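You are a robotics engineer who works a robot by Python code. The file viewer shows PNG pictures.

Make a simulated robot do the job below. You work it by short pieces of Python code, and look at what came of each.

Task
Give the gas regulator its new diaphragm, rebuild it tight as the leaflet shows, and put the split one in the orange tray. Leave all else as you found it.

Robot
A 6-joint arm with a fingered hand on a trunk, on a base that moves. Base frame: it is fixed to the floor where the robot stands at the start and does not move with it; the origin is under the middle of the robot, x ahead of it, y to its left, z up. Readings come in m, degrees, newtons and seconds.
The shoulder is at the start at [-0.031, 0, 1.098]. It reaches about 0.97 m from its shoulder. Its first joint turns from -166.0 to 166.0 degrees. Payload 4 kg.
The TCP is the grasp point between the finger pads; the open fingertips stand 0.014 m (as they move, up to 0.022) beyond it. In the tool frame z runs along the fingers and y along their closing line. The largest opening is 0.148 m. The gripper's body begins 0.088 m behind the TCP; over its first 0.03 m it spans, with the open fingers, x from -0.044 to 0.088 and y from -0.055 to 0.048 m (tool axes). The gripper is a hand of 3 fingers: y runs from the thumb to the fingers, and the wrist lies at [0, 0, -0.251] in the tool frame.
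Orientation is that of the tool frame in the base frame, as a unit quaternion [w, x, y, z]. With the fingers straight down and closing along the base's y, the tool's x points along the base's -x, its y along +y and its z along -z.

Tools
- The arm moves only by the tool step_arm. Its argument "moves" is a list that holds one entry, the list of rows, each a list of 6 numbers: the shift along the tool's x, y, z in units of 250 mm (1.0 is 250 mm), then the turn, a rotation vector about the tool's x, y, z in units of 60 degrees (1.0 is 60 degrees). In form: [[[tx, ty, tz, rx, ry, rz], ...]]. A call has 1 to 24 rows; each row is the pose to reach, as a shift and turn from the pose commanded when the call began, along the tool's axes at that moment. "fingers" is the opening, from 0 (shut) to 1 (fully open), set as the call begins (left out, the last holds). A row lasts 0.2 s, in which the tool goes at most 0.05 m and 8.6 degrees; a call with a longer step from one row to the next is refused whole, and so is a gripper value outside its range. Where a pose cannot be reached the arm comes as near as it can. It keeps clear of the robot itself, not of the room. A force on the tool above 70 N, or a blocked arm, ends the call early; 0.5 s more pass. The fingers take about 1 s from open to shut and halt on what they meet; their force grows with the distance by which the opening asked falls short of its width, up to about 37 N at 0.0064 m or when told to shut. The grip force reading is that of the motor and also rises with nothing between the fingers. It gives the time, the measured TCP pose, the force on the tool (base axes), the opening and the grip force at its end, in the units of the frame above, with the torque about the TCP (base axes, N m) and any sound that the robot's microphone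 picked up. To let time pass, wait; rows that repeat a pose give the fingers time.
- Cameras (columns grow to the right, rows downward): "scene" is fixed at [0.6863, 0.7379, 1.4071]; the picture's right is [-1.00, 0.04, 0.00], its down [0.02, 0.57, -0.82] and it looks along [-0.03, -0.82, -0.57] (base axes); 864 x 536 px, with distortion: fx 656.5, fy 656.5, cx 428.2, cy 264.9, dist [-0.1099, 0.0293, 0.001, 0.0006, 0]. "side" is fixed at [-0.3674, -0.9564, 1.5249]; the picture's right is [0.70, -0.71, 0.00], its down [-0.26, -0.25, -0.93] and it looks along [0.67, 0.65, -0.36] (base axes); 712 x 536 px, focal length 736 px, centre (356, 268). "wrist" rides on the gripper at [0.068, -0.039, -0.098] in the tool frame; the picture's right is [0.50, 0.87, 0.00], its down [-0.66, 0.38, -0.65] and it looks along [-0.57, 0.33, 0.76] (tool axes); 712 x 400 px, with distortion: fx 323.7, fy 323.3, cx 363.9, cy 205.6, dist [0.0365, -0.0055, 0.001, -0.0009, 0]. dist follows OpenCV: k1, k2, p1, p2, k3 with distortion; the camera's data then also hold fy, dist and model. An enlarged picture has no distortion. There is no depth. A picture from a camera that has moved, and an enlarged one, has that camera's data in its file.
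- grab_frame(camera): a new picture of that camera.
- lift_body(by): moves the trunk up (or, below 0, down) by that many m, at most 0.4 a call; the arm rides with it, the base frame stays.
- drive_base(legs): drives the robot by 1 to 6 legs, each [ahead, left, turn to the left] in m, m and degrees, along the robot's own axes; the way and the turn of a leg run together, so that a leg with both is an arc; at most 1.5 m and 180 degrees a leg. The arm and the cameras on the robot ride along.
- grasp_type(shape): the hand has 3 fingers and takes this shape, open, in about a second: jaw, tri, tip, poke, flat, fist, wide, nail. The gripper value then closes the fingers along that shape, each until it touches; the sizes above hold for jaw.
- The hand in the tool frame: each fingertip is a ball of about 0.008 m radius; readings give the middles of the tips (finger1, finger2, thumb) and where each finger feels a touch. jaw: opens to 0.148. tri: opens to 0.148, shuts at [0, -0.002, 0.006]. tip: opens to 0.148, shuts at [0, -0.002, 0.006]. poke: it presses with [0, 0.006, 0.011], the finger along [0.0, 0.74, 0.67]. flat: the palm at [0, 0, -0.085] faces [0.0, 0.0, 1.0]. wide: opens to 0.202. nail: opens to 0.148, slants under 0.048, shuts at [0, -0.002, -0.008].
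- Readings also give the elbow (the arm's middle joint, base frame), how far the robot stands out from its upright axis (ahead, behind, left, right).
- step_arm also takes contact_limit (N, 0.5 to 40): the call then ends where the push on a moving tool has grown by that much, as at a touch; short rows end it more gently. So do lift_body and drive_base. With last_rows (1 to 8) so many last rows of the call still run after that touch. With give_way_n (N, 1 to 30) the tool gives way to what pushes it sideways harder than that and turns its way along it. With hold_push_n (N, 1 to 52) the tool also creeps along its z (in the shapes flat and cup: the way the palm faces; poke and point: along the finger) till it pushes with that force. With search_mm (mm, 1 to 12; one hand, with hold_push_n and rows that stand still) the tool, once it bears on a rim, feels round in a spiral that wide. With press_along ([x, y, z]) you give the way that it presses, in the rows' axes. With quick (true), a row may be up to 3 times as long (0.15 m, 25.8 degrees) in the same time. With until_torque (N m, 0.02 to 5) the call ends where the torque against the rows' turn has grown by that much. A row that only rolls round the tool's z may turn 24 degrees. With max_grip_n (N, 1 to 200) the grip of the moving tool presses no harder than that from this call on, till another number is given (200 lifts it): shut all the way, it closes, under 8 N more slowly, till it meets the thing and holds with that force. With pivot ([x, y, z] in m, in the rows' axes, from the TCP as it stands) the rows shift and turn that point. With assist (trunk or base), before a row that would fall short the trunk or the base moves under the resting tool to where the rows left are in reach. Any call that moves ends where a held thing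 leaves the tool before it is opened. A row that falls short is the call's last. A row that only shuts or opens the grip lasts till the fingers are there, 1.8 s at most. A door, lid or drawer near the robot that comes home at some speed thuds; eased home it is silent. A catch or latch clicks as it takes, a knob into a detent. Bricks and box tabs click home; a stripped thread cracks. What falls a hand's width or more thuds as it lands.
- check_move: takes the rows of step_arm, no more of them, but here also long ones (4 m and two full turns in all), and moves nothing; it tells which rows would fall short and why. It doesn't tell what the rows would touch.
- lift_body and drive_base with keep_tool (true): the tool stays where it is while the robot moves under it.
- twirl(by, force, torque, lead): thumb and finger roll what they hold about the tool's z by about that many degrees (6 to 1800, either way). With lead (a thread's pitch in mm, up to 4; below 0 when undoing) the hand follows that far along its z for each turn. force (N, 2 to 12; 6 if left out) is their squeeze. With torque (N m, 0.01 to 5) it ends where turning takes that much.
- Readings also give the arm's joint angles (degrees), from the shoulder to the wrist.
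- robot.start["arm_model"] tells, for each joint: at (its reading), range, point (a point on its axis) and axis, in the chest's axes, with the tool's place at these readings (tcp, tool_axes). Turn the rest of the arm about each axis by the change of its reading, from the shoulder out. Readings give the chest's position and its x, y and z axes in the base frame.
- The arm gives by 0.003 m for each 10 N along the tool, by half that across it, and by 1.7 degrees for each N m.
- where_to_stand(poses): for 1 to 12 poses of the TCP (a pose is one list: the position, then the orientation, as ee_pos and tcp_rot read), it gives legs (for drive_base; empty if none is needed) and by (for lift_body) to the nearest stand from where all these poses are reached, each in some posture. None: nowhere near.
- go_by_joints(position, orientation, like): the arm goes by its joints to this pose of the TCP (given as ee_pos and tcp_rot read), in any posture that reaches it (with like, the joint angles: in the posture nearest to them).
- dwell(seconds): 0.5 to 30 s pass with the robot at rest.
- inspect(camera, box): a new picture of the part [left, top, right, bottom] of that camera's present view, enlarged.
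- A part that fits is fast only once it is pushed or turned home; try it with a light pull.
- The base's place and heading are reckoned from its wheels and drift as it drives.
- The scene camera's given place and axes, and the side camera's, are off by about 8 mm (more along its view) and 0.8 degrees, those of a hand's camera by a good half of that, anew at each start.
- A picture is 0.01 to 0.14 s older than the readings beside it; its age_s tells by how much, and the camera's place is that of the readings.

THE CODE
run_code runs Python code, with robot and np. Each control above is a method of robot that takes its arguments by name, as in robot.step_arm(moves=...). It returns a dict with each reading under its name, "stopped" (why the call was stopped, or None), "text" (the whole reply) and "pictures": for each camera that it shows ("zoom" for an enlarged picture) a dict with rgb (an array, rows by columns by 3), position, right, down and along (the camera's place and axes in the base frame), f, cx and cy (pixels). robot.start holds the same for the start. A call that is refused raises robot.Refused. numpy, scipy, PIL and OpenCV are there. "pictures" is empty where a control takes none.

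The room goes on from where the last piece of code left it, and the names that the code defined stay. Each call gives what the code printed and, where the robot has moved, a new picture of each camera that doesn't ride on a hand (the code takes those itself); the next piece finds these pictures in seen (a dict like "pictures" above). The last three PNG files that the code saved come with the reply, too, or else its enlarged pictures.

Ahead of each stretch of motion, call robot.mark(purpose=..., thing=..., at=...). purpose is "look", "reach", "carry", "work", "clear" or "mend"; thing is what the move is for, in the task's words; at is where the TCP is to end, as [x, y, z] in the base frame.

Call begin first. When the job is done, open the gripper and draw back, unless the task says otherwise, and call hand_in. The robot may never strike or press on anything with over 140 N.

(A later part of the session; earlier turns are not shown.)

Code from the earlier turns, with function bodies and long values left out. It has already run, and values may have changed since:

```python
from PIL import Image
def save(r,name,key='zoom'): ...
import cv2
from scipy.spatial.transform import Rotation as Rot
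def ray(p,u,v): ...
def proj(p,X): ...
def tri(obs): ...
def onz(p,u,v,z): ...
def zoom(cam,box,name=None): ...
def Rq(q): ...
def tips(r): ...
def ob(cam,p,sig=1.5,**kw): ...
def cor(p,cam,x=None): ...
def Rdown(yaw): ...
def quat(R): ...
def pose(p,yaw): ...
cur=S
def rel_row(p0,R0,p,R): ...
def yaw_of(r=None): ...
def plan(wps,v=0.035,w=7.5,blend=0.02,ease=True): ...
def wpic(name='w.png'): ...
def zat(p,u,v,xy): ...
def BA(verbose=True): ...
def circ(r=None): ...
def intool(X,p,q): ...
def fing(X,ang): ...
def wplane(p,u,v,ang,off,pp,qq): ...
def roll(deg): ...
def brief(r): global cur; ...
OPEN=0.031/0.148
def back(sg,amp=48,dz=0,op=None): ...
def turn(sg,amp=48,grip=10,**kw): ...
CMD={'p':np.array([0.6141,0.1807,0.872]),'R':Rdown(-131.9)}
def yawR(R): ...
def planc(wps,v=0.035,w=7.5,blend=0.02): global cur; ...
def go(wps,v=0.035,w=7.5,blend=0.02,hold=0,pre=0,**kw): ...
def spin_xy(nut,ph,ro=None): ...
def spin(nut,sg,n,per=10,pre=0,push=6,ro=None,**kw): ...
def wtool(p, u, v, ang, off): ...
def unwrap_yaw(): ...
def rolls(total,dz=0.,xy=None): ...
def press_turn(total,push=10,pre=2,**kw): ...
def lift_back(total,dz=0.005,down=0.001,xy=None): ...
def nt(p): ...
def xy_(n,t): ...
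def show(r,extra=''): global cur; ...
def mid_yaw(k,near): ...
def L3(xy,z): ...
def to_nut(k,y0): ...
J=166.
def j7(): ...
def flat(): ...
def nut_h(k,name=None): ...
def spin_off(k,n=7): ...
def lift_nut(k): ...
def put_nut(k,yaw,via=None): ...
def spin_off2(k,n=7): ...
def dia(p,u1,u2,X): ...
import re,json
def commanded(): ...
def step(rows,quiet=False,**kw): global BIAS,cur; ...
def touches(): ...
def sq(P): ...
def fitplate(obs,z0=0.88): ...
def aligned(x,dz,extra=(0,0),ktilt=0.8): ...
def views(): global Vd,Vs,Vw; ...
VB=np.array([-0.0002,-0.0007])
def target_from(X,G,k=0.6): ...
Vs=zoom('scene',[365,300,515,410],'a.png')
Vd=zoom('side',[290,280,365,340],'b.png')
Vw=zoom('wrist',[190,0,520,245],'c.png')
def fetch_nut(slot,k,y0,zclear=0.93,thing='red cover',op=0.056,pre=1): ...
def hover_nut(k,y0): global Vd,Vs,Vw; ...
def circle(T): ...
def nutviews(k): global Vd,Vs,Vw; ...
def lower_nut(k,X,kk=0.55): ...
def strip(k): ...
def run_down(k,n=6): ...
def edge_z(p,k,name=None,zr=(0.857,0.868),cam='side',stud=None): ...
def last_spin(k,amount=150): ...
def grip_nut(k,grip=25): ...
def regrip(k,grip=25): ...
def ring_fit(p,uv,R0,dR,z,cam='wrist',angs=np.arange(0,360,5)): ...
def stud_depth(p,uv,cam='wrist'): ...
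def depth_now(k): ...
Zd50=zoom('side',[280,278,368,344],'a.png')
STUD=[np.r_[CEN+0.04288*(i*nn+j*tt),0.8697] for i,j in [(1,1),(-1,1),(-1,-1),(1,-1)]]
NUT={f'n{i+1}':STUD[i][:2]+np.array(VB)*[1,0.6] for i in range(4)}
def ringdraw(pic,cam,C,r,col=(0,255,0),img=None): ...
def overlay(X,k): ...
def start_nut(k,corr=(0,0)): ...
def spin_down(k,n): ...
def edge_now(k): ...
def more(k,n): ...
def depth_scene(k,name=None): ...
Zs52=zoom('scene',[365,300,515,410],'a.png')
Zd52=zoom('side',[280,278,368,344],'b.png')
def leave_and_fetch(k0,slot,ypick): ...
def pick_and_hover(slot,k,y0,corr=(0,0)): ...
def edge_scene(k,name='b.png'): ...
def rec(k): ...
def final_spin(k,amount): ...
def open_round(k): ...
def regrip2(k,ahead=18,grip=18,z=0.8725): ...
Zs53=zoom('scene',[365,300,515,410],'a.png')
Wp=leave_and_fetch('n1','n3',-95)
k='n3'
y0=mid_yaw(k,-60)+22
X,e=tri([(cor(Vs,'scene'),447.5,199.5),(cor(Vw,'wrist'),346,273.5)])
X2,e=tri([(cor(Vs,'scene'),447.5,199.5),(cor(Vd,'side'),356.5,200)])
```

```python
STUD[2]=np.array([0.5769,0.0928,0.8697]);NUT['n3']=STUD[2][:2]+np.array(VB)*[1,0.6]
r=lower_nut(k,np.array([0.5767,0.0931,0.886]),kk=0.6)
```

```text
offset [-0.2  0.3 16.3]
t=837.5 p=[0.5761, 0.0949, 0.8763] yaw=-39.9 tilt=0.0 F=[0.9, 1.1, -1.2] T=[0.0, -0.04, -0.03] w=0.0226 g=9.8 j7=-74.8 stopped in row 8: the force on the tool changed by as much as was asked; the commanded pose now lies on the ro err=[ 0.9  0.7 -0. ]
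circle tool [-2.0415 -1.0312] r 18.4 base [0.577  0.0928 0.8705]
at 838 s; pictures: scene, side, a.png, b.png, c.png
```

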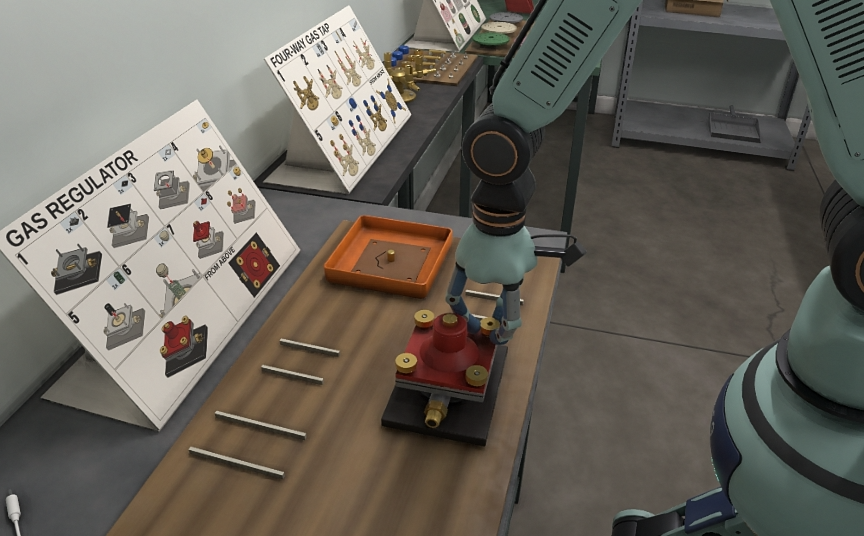

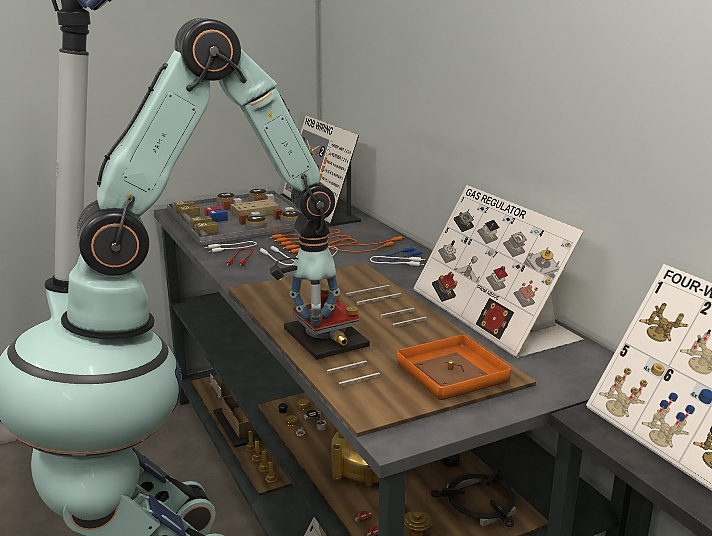

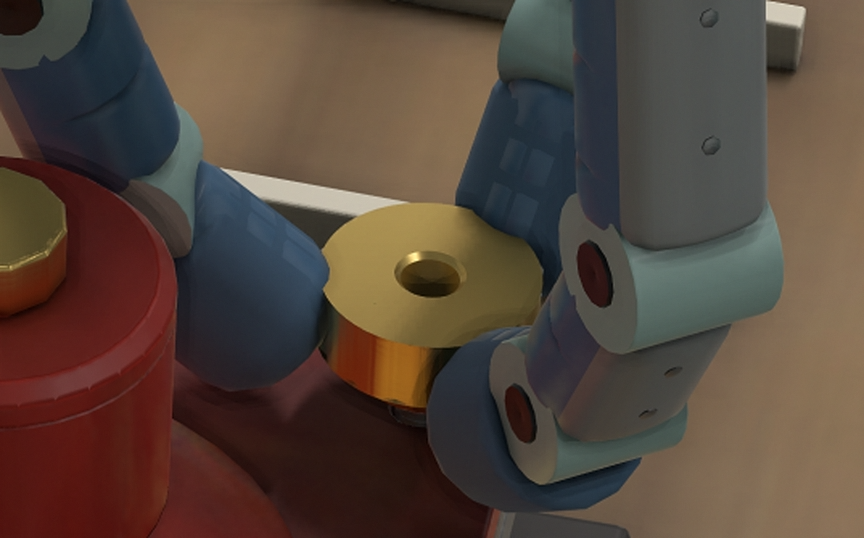

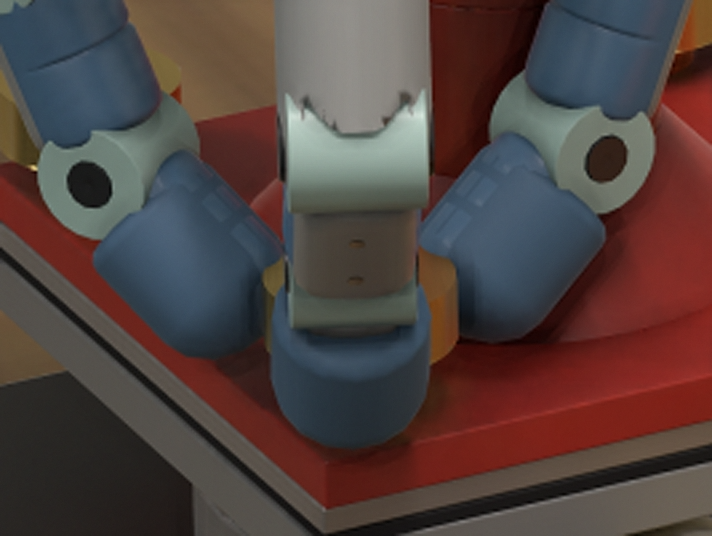

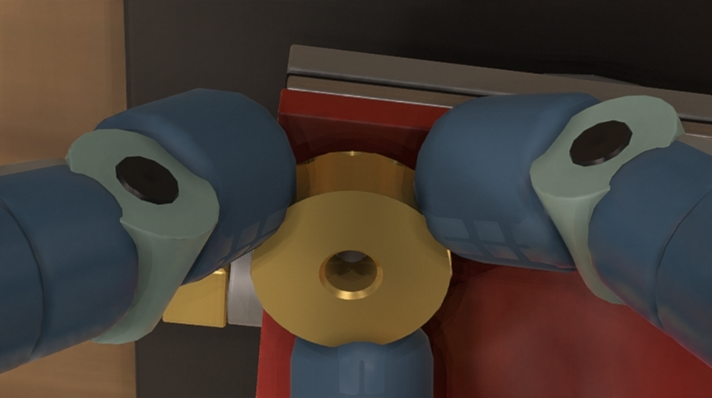

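```python
def start_nut(k,corr=(0,0),tot=42):
    c=np.r_[circle(np.array(cur['fingertips']))*0.85,0];rows=[]
    for i,a in enumerate([0,tot/3,2*tot/3,tot]):
        Ri=Rot.from_rotvec([0,0,np.radians(a)]).as_matrix()
        t=c-Ri@c+CMD['R'].T@np.r_[corr,0]*min(1,(i+1)/2)
        rows.append([t[0]/0.25,t[1]/0.25,0,0,0,a/60])
    robot.mark(purpose='work',thing='nut',at=L3(NUT[k],0.886))
    r=step(rows,hold_push_n=3,quiet=True);print(brief(r));return r
r=start_nut(k,(0.0,0.0));ims=[strip(k)];print(edge_now(k))
if not r['stopped']:
    N=NUT[k]
    go([(L3(N,0.8935),flat())],pre=1,v=0.01,fingers=OPEN,quiet=True)
    step([[0]*6],fingers=0,max_grip_n=10,quiet=True)
    for i in range(6):
        if i: 
            r=lift_back(j7()+J,xy=N,down=0.0012)
            if r['stopped']: print(brief(r));break
        r=press_turn(-(J-j7()));z=edge_now(k);print(brief(r),z);ims.append(strip(k))
        if r['stopped'] or (z<0.8618 and i>=3): break
Image.fromarray(np.hstack(ims)).save('c.png')
```

```text
t=838.8 p=[0.5757, 0.0937, 0.8762] yaw=-82 F=[3.4, -0.8, 2.7] Tz=0.04 w=0.0237 g=10.1  
0.8658
t=845.5 p=[0.5768, 0.0918, 0.8892] yaw=78 F=[3.3, -2.2, 11.3] Tz=0.04 w=0.0 g=10.0   0.8653
t=852.9 p=[0.5775, 0.0919, 0.8901] yaw=79 F=[1.5, -0.4, 7.0] Tz=0.0 w=0.0 g=9.7   0.8645
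t=860.1 p=[0.5764, 0.0905, 0.8889] yaw=78 F=[0.5, 0.4, 9.5] Tz=0.01 w=0.0 g=9.5   0.8638
t=867.2 p=[0.5767, 0.0924, 0.8877] yaw=78 F=[2.4, -1.0, 7.5] Tz=-0.02 w=0.0 g=10.3   0.863
t=874.5 p=[0.5766, 0.0921, 0.8867] yaw=79 F=[3.7, 0.0, 11.6] Tz=0.03 w=0.0 g=9.6   0.8621
t=881.7 p=[0.5768, 0.0904, 0.8855] yaw=79 F=[2.3, 0.8, 8.8] Tz=0.02 w=0.0 g=9.5   0.8612
at 882 s; pictures: scene, side, b.png, c.png
```

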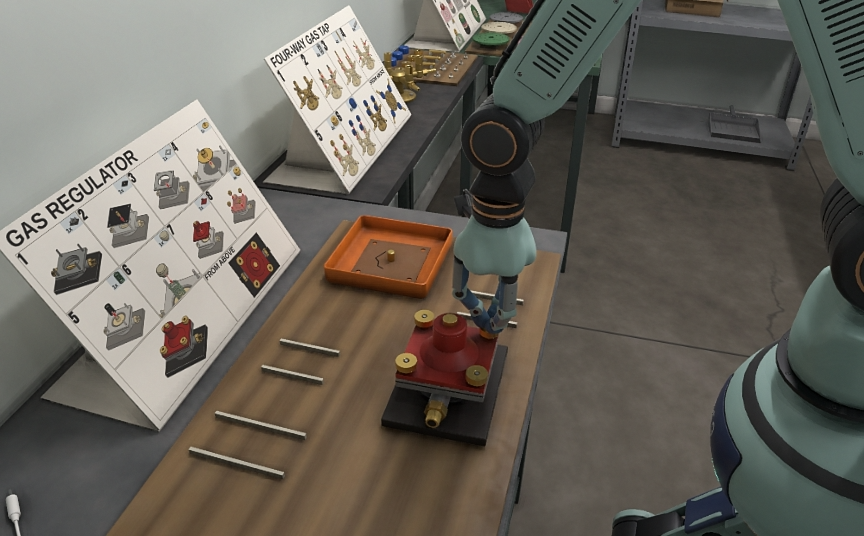

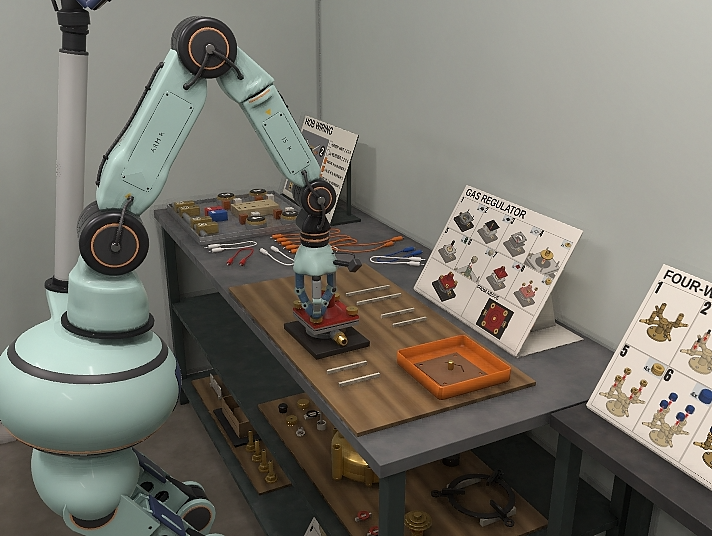

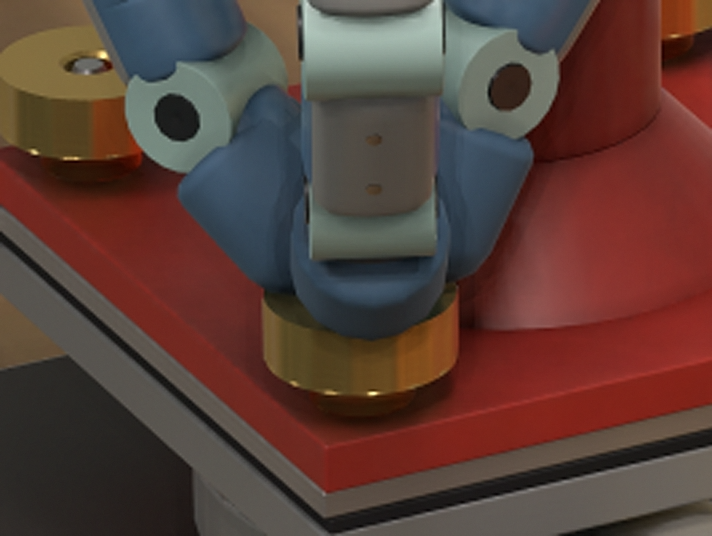

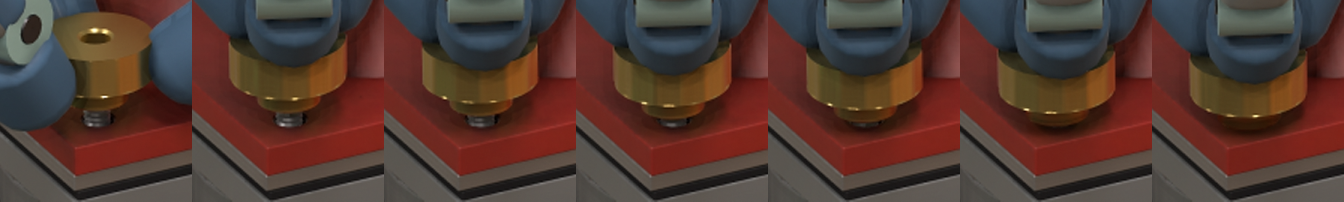

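```python
final_spin(k,165);print(edge_now(k))
N=NUT[k]
robot.mark(purpose='work',thing='nut',at=L3(N,0.872))
go([(L3(N,CMD['p'][2]+0.006),yawR(CMD['R'])-2)],fingers=0.034/0.148,hold=2,quiet=True)
go([(L3(N,0.873),None)],v=0.008,hold=1,contact_limit=4);circ()
depth_now(k);depth_scene(k,'a.png')
```

```text
t=887.3 p=[0.576, 0.0941, 0.8865] yaw=-158 F=[0.2, 1.3, 7.8] Tz=0.03 w=0.0 g=10.3   turned 165
0.8608
t=889.8 p=[0.5767, 0.0922, 0.8725] yaw=-159.4 tilt=0.0 F=[-0.1, 0.0, 0.2] T=[-0.02, 0.01, 0.02] w=0.0341 g=0.0 j7=44.3  err=[ 0.  -0.2 -0.5]
circle tool [-0.0012  0.2133] r 25.2 base [0.5768 0.092  0.8667]
n3 stud above nut top -0.219 mm (r 4.07 2.01, res 0.01 0.01, across 0.01)
n3 scene stud above nut top -0.236 mm (r 4.05 1.99, res 0.05 0.01, across -0.05)
at 890 s; pictures: scene, side, b.png, c.png, a.png
```

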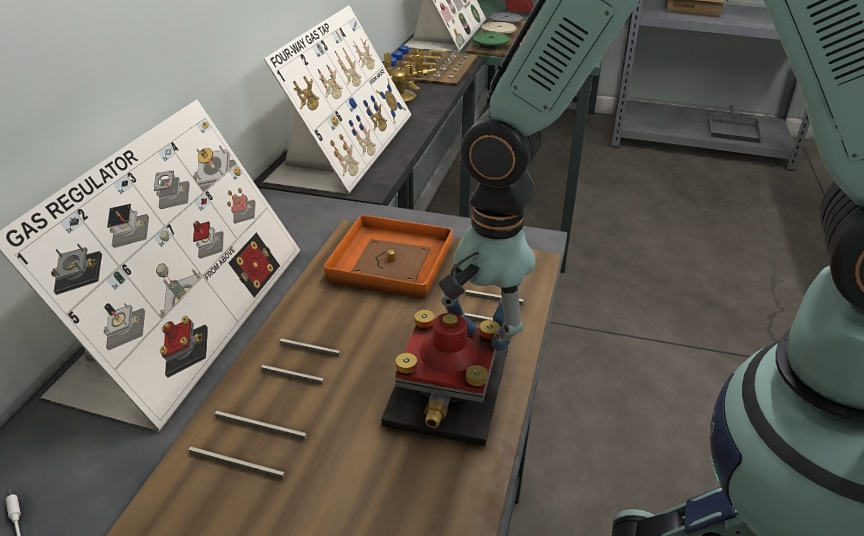

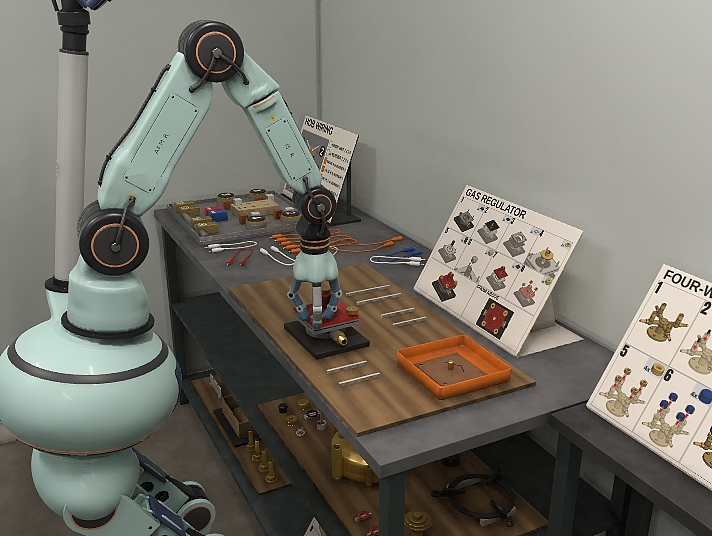

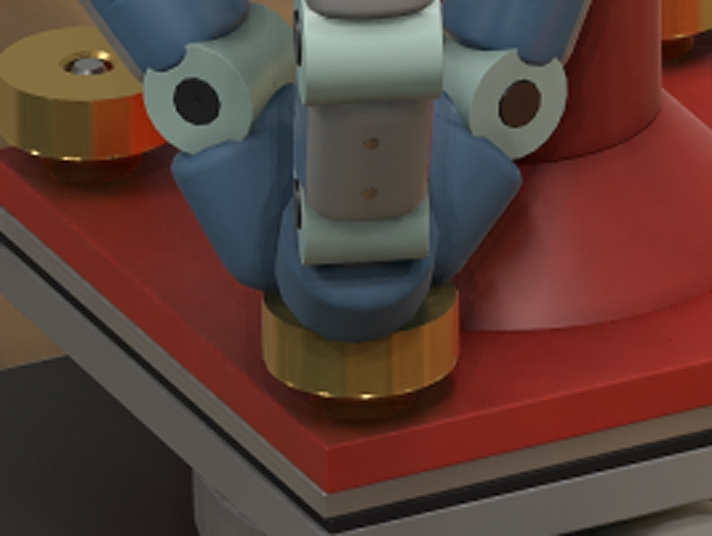

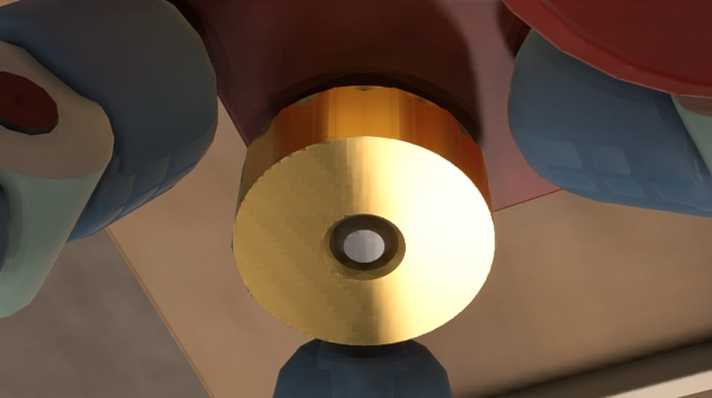

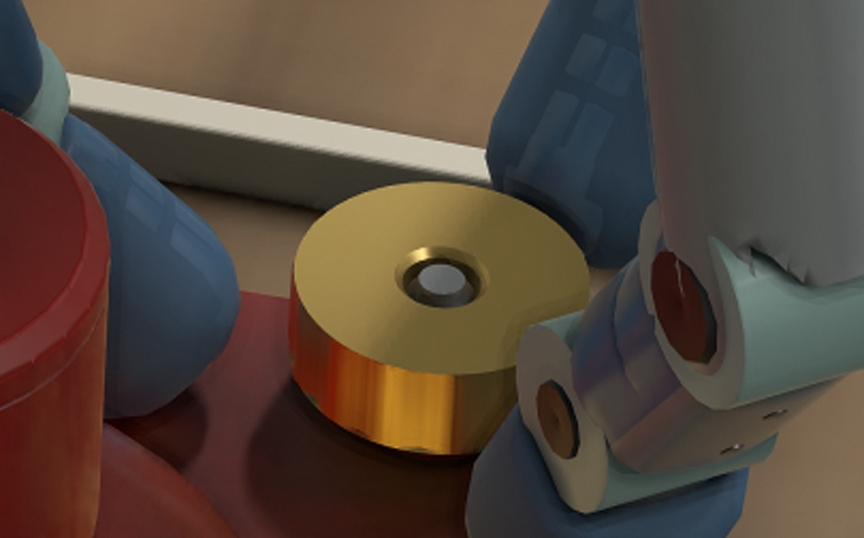

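```python
r=step([[0]*6]*3,fingers=0,max_grip_n=18);circ();print(r.get('touch'))
if not r['stopped'] and r['width']>0.02 and np.linalg.norm(r.get('mean force',r['wrist_force']))<5:
    r=step([roll(-2*i) for i in range(1,22)],until_torque=0.23);circ();print(r['fingertips']);depth_now(k);depth_scene(k,'a.png')
```

```text
t=891.2 p=[0.5768, 0.0923, 0.872] yaw=-159.4 tilt=0.1 F=[0.12, 0.33, 0.12] T=[0.0, 0.03, 0.03] w=0.023 g=12.6 j7=44.2  err=[ 0.1 -0.  -0.9]
circle tool [0.1645 0.387 ] r 17.9 base [0.5771 0.092  0.8667]
[[0.0113, 0.0057, 0.006], [-0.0107, 0.0071, 0.0051], [-0.0009, -0.0129, 0.0048]]
t=896.0 p=[0.5766, 0.0927, 0.8721] yaw=158.5 tilt=0.3 F=[0.3, -2.0, -0.1] T=[-0.03, 0.0, 0.09] w=0.0227 g=17.8 j7=86.8  err=[-0.1  0.7 -0.8]
circle tool [0.154  0.8758] r 17.7 base [0.5764 0.0918 0.8671]
[[0.0158, 0.0091, 0.0055], [-0.0148, 0.0103, 0.004], [0.0001, -0.0168, 0.0054]]
n3 stud above nut top -0.045 mm (r 4.07 2.01, res 0.01 0.01, across 0.00)
n3 scene stud above nut top 0.020 mm (r 4.12 1.61, res 0.20 0.05, across -0.46)
at 896 s; pictures: scene, side, c.png, a.png
```

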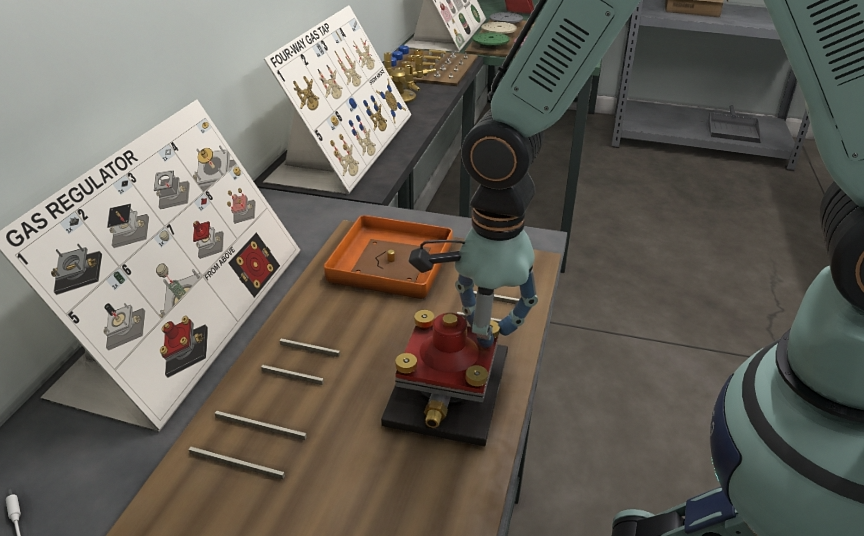

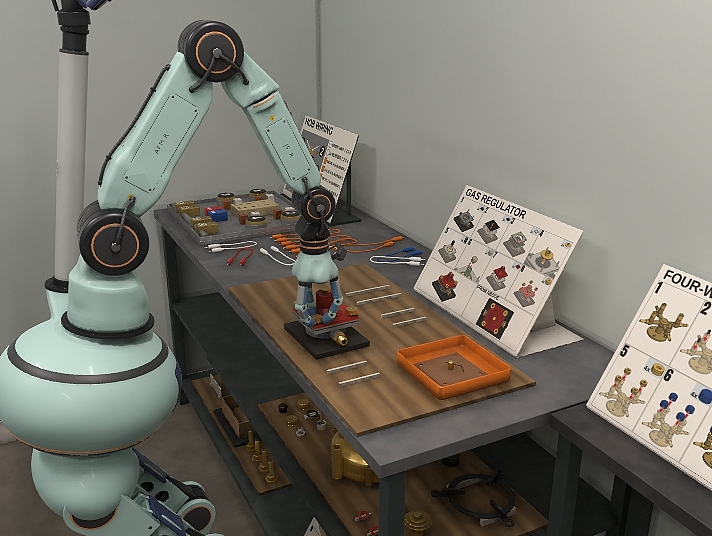

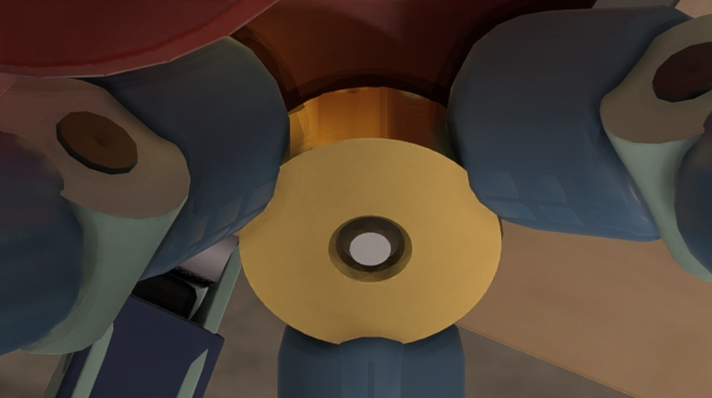

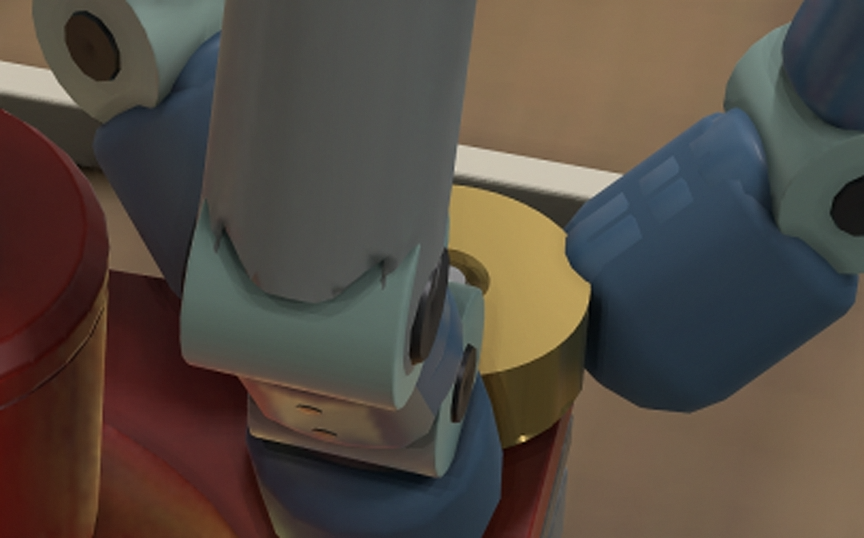

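```python
r=regrip2(k,ahead=18,grip=18,z=0.8722)
if not r['stopped'] and r['width']>0.02 and np.linalg.norm(r.get('mean force',r['wrist_force']))<5:
    rows=[roll(-2*i) for i in range(1,18)]
    dz=np.clip(r['ee_pos'][2]-0.872,-0.001,0.0012)
    for a in rows: a[2]=dz/0.25
    r=step(rows,until_torque=0.225);circ();print(r['fingertips']);depth_now(k);depth_scene(k,'a.png')
```

```text
t=897.6 p=[0.5764, 0.0923, 0.8725] yaw=-163.8 tilt=0.3 F=[-0.4, 0.4, 1.0] T=[0.0, -0.02, 0.02] w=0.0295 g=0.0 j7=48.4  err=[-0.4  0.1 -0.3]
t=898.8 p=[0.5762, 0.0922, 0.8721] yaw=-163.9 tilt=0.3 F=[-0.42, 0.16, 0.25] T=[0.02, -0.01, 0.01] w=0.0183 g=12.9 j7=48.6  err=[-0.5 -0.  -0.7]
circle tool [-0.2651  0.6155] r 16.7 base [0.5761 0.0916 0.8662]
[[0.0142, 0.009, 0.0064], [-0.0149, 0.0087, 0.0053], [0.0001, -0.0161, 0.006]] [[0.0113, 0.0067, 0.0056], [-0.0109, 0.0062, 0.005], [0.0009, -0.0133, 0.0061]]
at 899 s; pictures: scene, side
```

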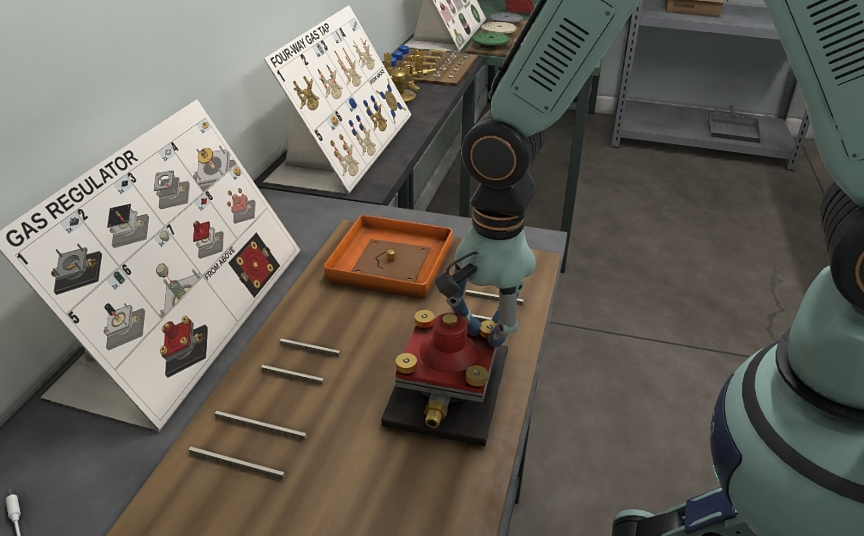

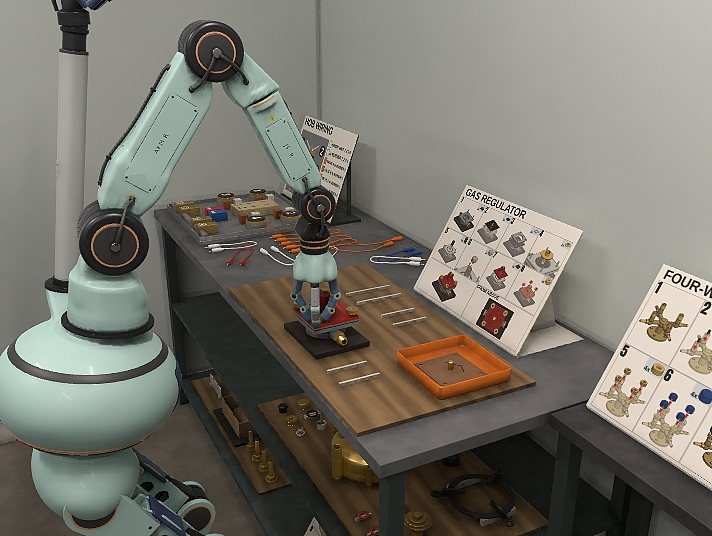

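```python
depth_now(k);nut_h(k,'b.png');depth_scene(k,'a.png')
```

```text
n3 stud above nut top -0.050 mm (r 4.09 2.03, res 0.01 0.01, across 0.00)
n3 scene stud above nut top -0.074 mm (r 4.06 1.99, res 0.03 0.02, across -0.02)
at 899 s; pictures: c.png, b.png, a.png
```

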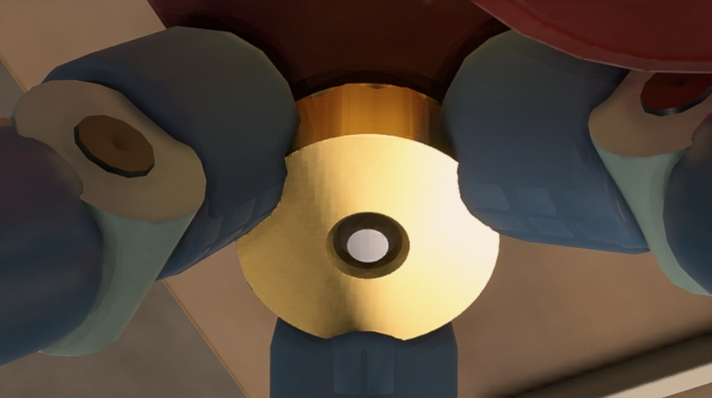

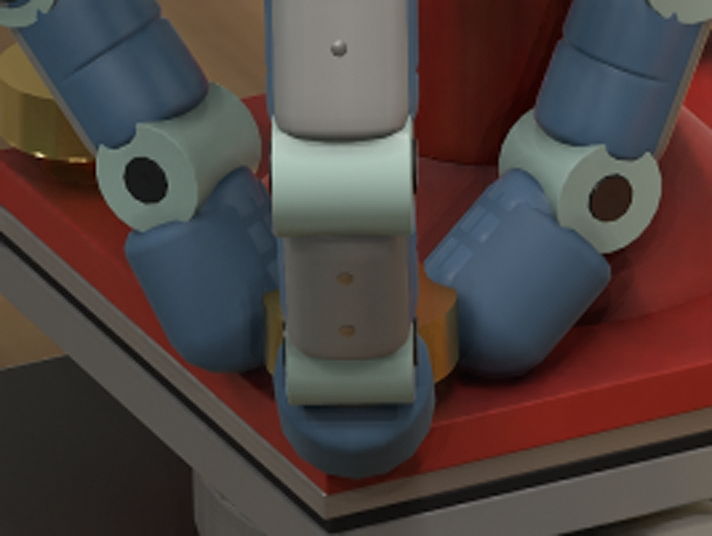

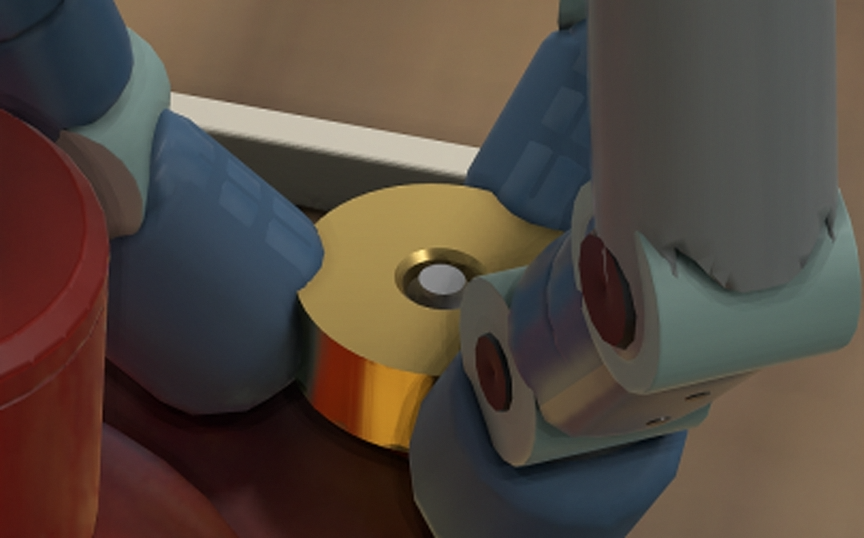

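```python
rows=[roll(-2*i) for i in range(1,17)]
r=step(rows,until_torque=0.22);circ();print(r['fingertips']);depth_now(k);depth_scene(k,'a.png')
```

```text
t=904.9 p=[0.5768, 0.0924, 0.8704] yaw=168.3 tilt=0.3 F=[0.4, 0.4, 0.0] T=[0.01, -0.02, 0.13] w=0.0182 g=18.1 j7=76.4 stopped in row 15: the torque grew by the amount asked; the commanded pose is now the measured one err=[ 0.1  0.2 -2.4]
circle tool [-0.5774  1.0899] r 15.7 base [0.576  0.0915 0.8655]
[[0.0137, 0.0076, 0.0046], [-0.0143, 0.0087, 0.0046], [-0.0008, -0.0146, 0.0054]]
n3 stud above nut top 0.012 mm (r 4.06 2.01, res 0.00 0.01, across 0.00)
n3 scene stud above nut top 0.135 mm (r 4.06 1.93, res 0.21 0.23, across -0.53)
at 905 s; pictures: scene, side, c.png, a.png
```

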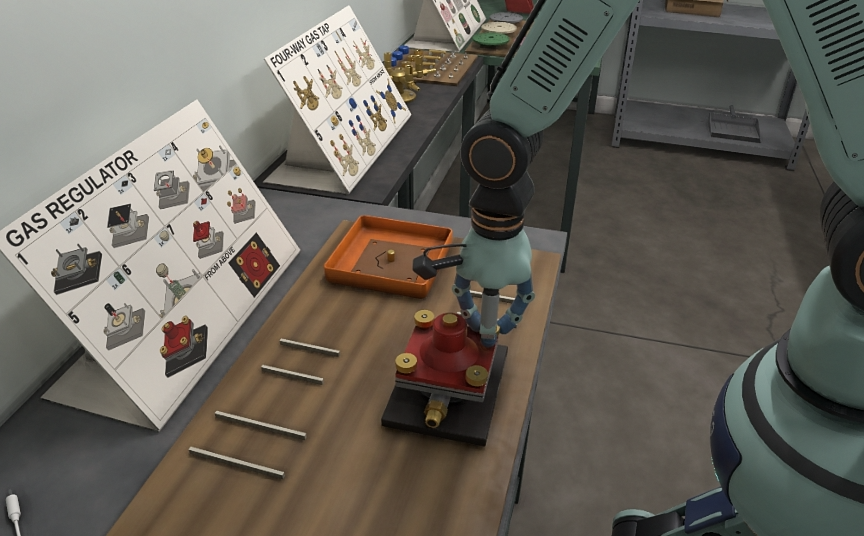

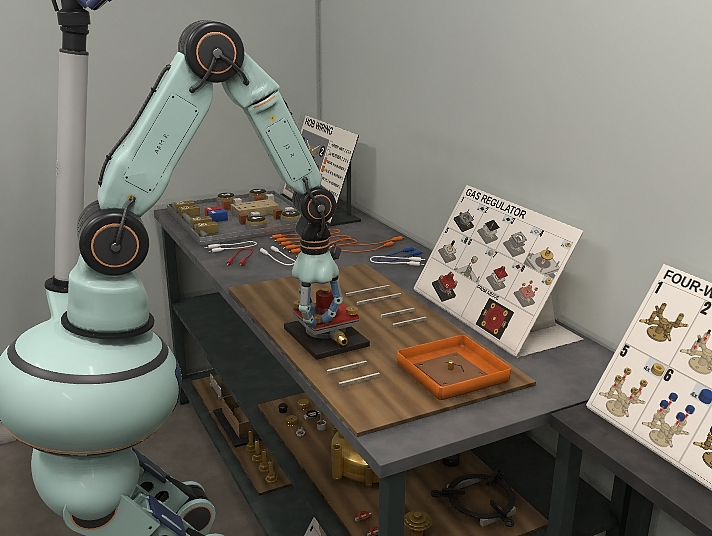

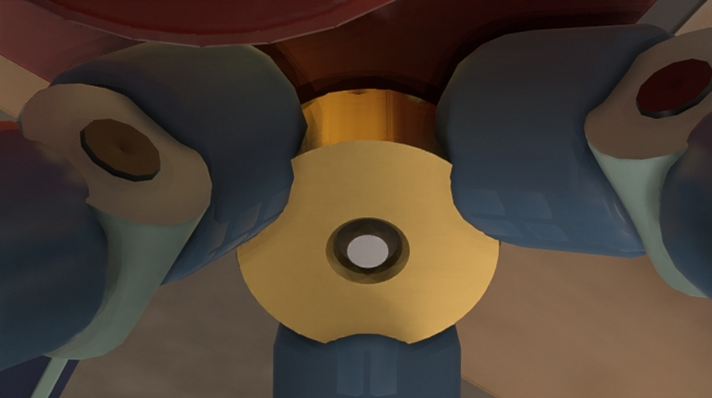

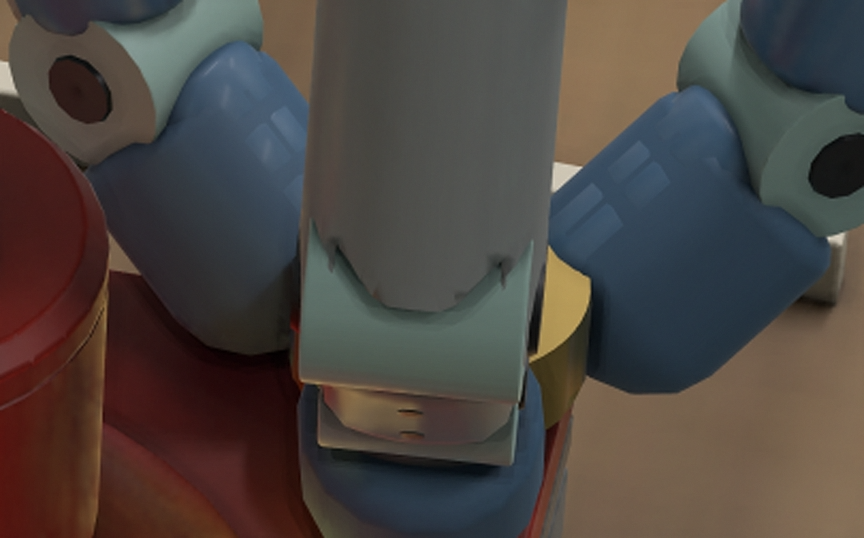

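```python
for kk_ in ('n1','n2','n4'): depth_scene(kk_)
CMD['p']=np.array(cur['ee_pos'],float);CMD['R']=Rq(cur['tcp_rot'])
N=NUT[k];y=yawR(CMD['R']);E=np.array([0.545,0.115,1.02])
robot.mark(purpose='clear',thing='nut',at=list(E))
r=go([(L3(N,0.885),y+3),(L3(N,0.945),y+12),(E,y+40)],pre=2,v=0.02,blend=0.015,fingers=0.034/0.148)
for kk_ in ('n1','n2','n3','n4'): depth_scene(kk_)
Zs54=zoom('scene',[365,300,515,410],'a.png')
Zd54=zoom('side',[280,278,368,344],'b.png')
Zs55=zoom('scene',[310,205,470,305],'c.png')
```

```text
n1 scene stud above nut top -0.056 mm (r 4.08 1.99, res 0.02 0.02, across -0.00)
n2 scene stud above nut top -0.118 mm (r 4.07 2.04, res 0.03 0.02, across -0.01)
n4 scene stud above nut top -0.030 mm (r 4.08 1.99, res 0.02 0.01, across -0.00)
t=908.1 p=[0.5443, 0.1148, 1.021] yaw=-152.0 tilt=0.1 F=[0.4, 0.2, 0.5] T=[-0.03, -0.04, -0.01] w=0.0349 g=0.1 j7=39.2  err=[-0.7 -0.2  1. ]
n1 scene stud above nut top -0.232 mm (r 4.07 2.00, res 0.02 0.02, across 0.00)
n2 scene stud above nut top -0.227 mm (r 4.08 2.00, res 0.02 0.02, across -0.00)
n3 scene stud above nut top -0.225 mm (r 4.07 2.00, res 0.03 0.02, across -0.01)
n4 scene stud above nut top -0.211 mm (r 4.05 1.99, res 0.03 0.01, across 0.03)
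at 908 s; pictures: scene, side, a.png, b.png, c.png
```

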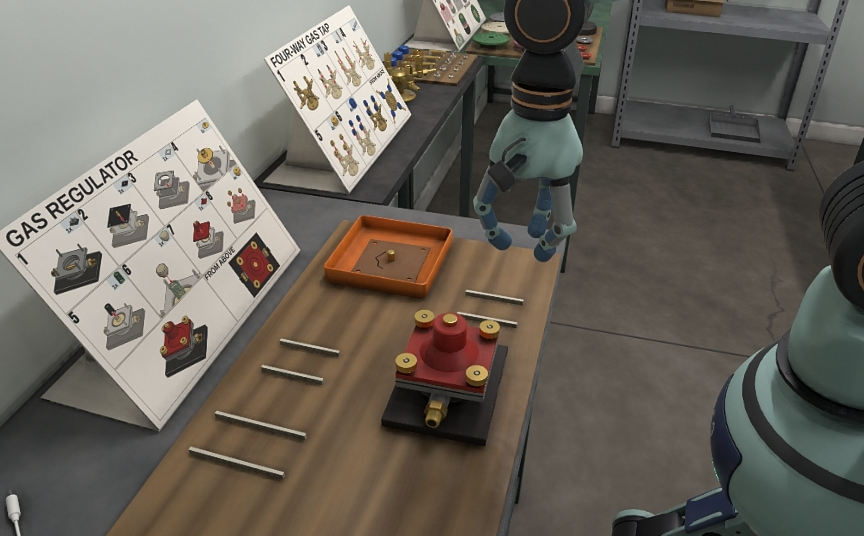

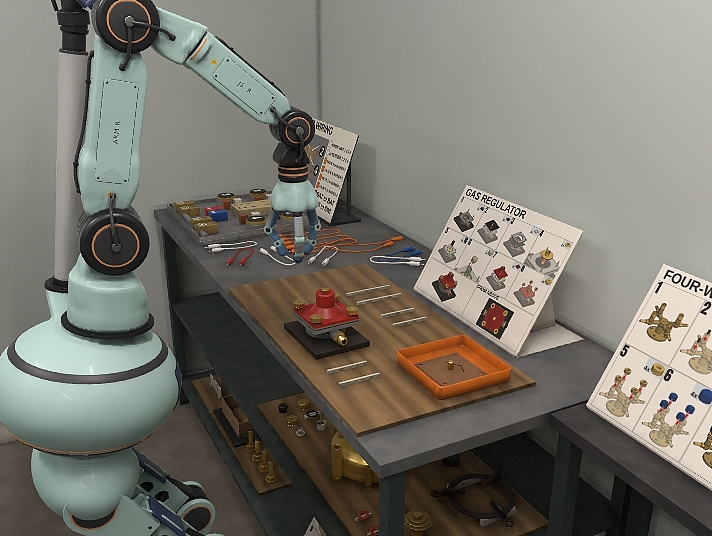

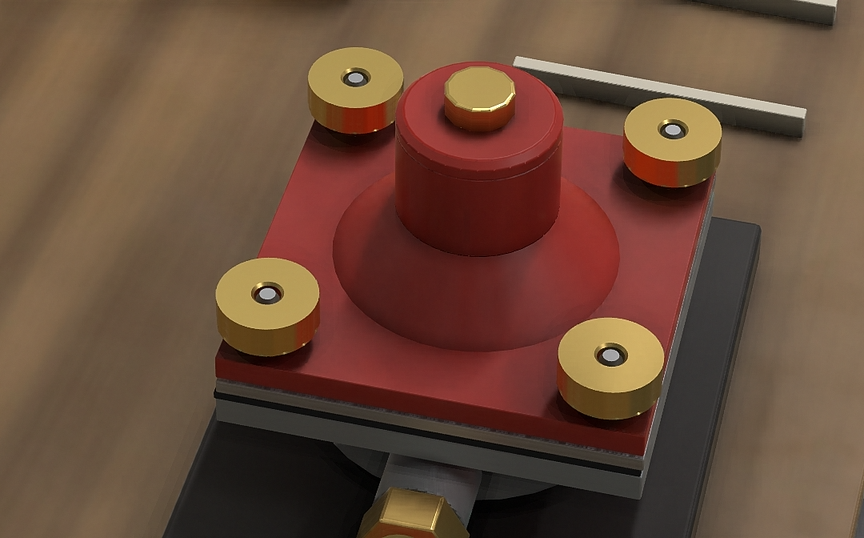

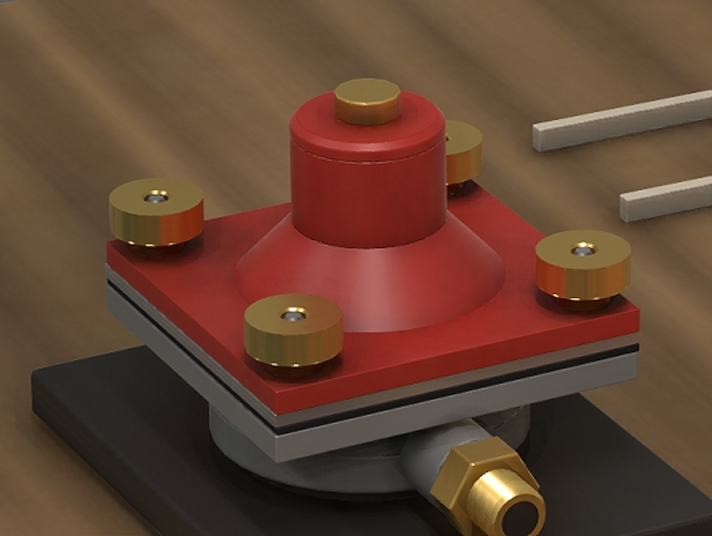

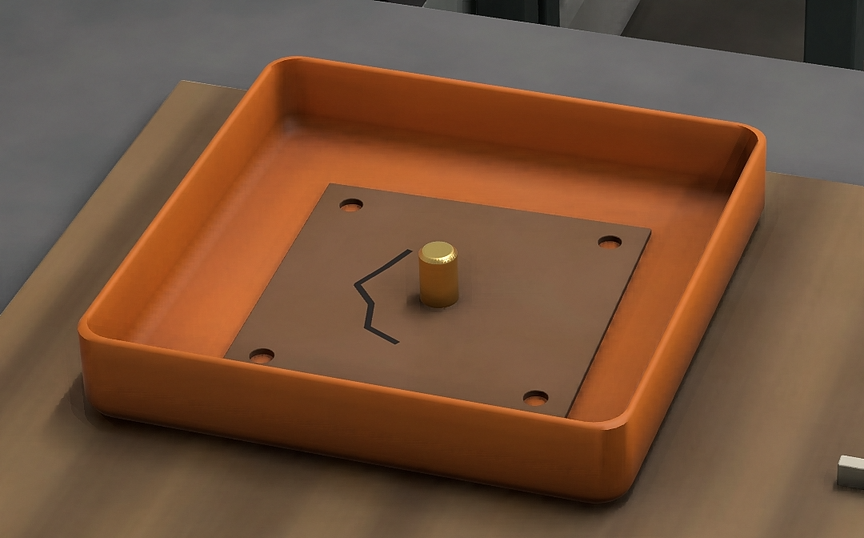

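```python
def reg(A,B,box):
    x0,y0_,x1,y1=box
    a=np.asarray(A['rgb']).astype(np.float32).mean(2);b=np.asarray(B['rgb']).astype(np.float32).mean(2)
    ga=cv2.GaussianBlur(a,(0,0),0.8);gb=cv2.GaussianBlur(b,(0,0),0.8)
    t=ga[y0_:y1,x0:x1];M=np.array([[1,0,x0],[0,1,y0_]],np.float32)
    try:
        cc,M=cv2.findTransformECC(t,gb,M,cv2.MOTION_TRANSLATION,(3,200,1e-6),None,1)
        return np.round([M[0,2]-x0,M[1,2]-y0_,cc],2)
    except Exception as e: return 'fail'
print('side px/mm ~',712/88/1.9)
for nm,b in dict(n2=(112,175,207,250),neckL=(280,95,330,190),plug=(328,72,375,128),cover_corner=(255,385,300,420),body_corner=(255,435,300,470),base=(25,360,80,420),inlet=(440,440,550,530)).items():
    print(nm,reg(Zd50,Zd52,b),reg(Zd50,Zd54,b))
print('scene px/mm ~',4.2)
for nm,b in dict(n2top=(560,315,665,390),n2stud=(603,349,619,363),plug=(490,62,525,130),cover_corner=(625,430,660,460),body_corner=(620,478,660,505),base=(735,215,770,250),n4top=(320,50,400,105)).items():
    print(nm,reg(Zs52,Zs53,b),reg(Zs52,Zs54,b))
for i in range(2):
    for kk_ in ('n1','n2','n3','n4'): depth_scene(kk_)
def crop(P,b,s=4): 
    x0,y0_,x1,y1=b;return cv2.resize(np.asarray(P['rgb']).astype(np.uint8)[y0_:y1,x0:x1],None,fx=s,fy=s,interpolation=cv2.INTER_CUBIC)
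Image.fromarray(np.hstack([crop(P,(550,310,672,505),3) for P in (Zs52,Zs53,Zs54)])).save('a.png')
Image.fromarray(np.hstack([crop(P,(95,170,215,320),3) for P in (Zd50,Zd52,Zd54)])).save('b.png')
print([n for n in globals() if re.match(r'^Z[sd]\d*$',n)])
```

```text
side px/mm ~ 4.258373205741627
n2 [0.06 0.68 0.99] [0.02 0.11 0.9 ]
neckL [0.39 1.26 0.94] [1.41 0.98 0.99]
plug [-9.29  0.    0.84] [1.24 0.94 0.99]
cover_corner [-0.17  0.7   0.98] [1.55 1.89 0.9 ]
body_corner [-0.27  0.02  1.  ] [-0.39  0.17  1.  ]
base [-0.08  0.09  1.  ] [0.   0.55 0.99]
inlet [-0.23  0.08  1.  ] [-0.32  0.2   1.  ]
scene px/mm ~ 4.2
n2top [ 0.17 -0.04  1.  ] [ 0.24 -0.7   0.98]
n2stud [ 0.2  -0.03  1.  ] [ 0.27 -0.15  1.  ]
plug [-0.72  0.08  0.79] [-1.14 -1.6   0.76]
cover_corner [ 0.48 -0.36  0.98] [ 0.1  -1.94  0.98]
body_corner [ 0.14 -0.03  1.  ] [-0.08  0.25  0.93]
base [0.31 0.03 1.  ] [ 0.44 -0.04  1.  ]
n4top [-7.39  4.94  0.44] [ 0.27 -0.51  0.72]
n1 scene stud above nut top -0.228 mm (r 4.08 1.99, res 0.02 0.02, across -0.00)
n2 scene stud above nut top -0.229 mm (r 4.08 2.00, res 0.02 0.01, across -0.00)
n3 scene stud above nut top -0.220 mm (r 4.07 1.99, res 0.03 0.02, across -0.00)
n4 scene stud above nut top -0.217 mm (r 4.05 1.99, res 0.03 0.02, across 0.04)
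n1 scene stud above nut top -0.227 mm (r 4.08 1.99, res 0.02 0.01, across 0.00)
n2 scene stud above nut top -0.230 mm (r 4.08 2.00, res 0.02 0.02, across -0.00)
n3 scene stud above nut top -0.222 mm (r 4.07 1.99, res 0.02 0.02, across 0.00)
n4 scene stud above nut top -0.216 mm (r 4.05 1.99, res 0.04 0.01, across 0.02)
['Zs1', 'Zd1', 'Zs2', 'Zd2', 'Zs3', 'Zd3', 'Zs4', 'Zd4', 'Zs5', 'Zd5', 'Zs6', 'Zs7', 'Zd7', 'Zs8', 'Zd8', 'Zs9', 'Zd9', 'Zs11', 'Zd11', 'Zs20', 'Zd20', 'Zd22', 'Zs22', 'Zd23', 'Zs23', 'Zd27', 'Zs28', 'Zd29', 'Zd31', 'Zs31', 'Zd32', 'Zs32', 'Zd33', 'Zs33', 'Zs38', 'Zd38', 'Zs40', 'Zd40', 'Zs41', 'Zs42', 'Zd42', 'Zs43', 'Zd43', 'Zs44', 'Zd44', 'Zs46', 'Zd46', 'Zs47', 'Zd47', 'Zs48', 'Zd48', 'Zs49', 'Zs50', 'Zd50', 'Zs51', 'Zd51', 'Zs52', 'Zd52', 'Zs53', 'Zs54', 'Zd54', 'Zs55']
at 908 s; pictures: a.png, b.png
```

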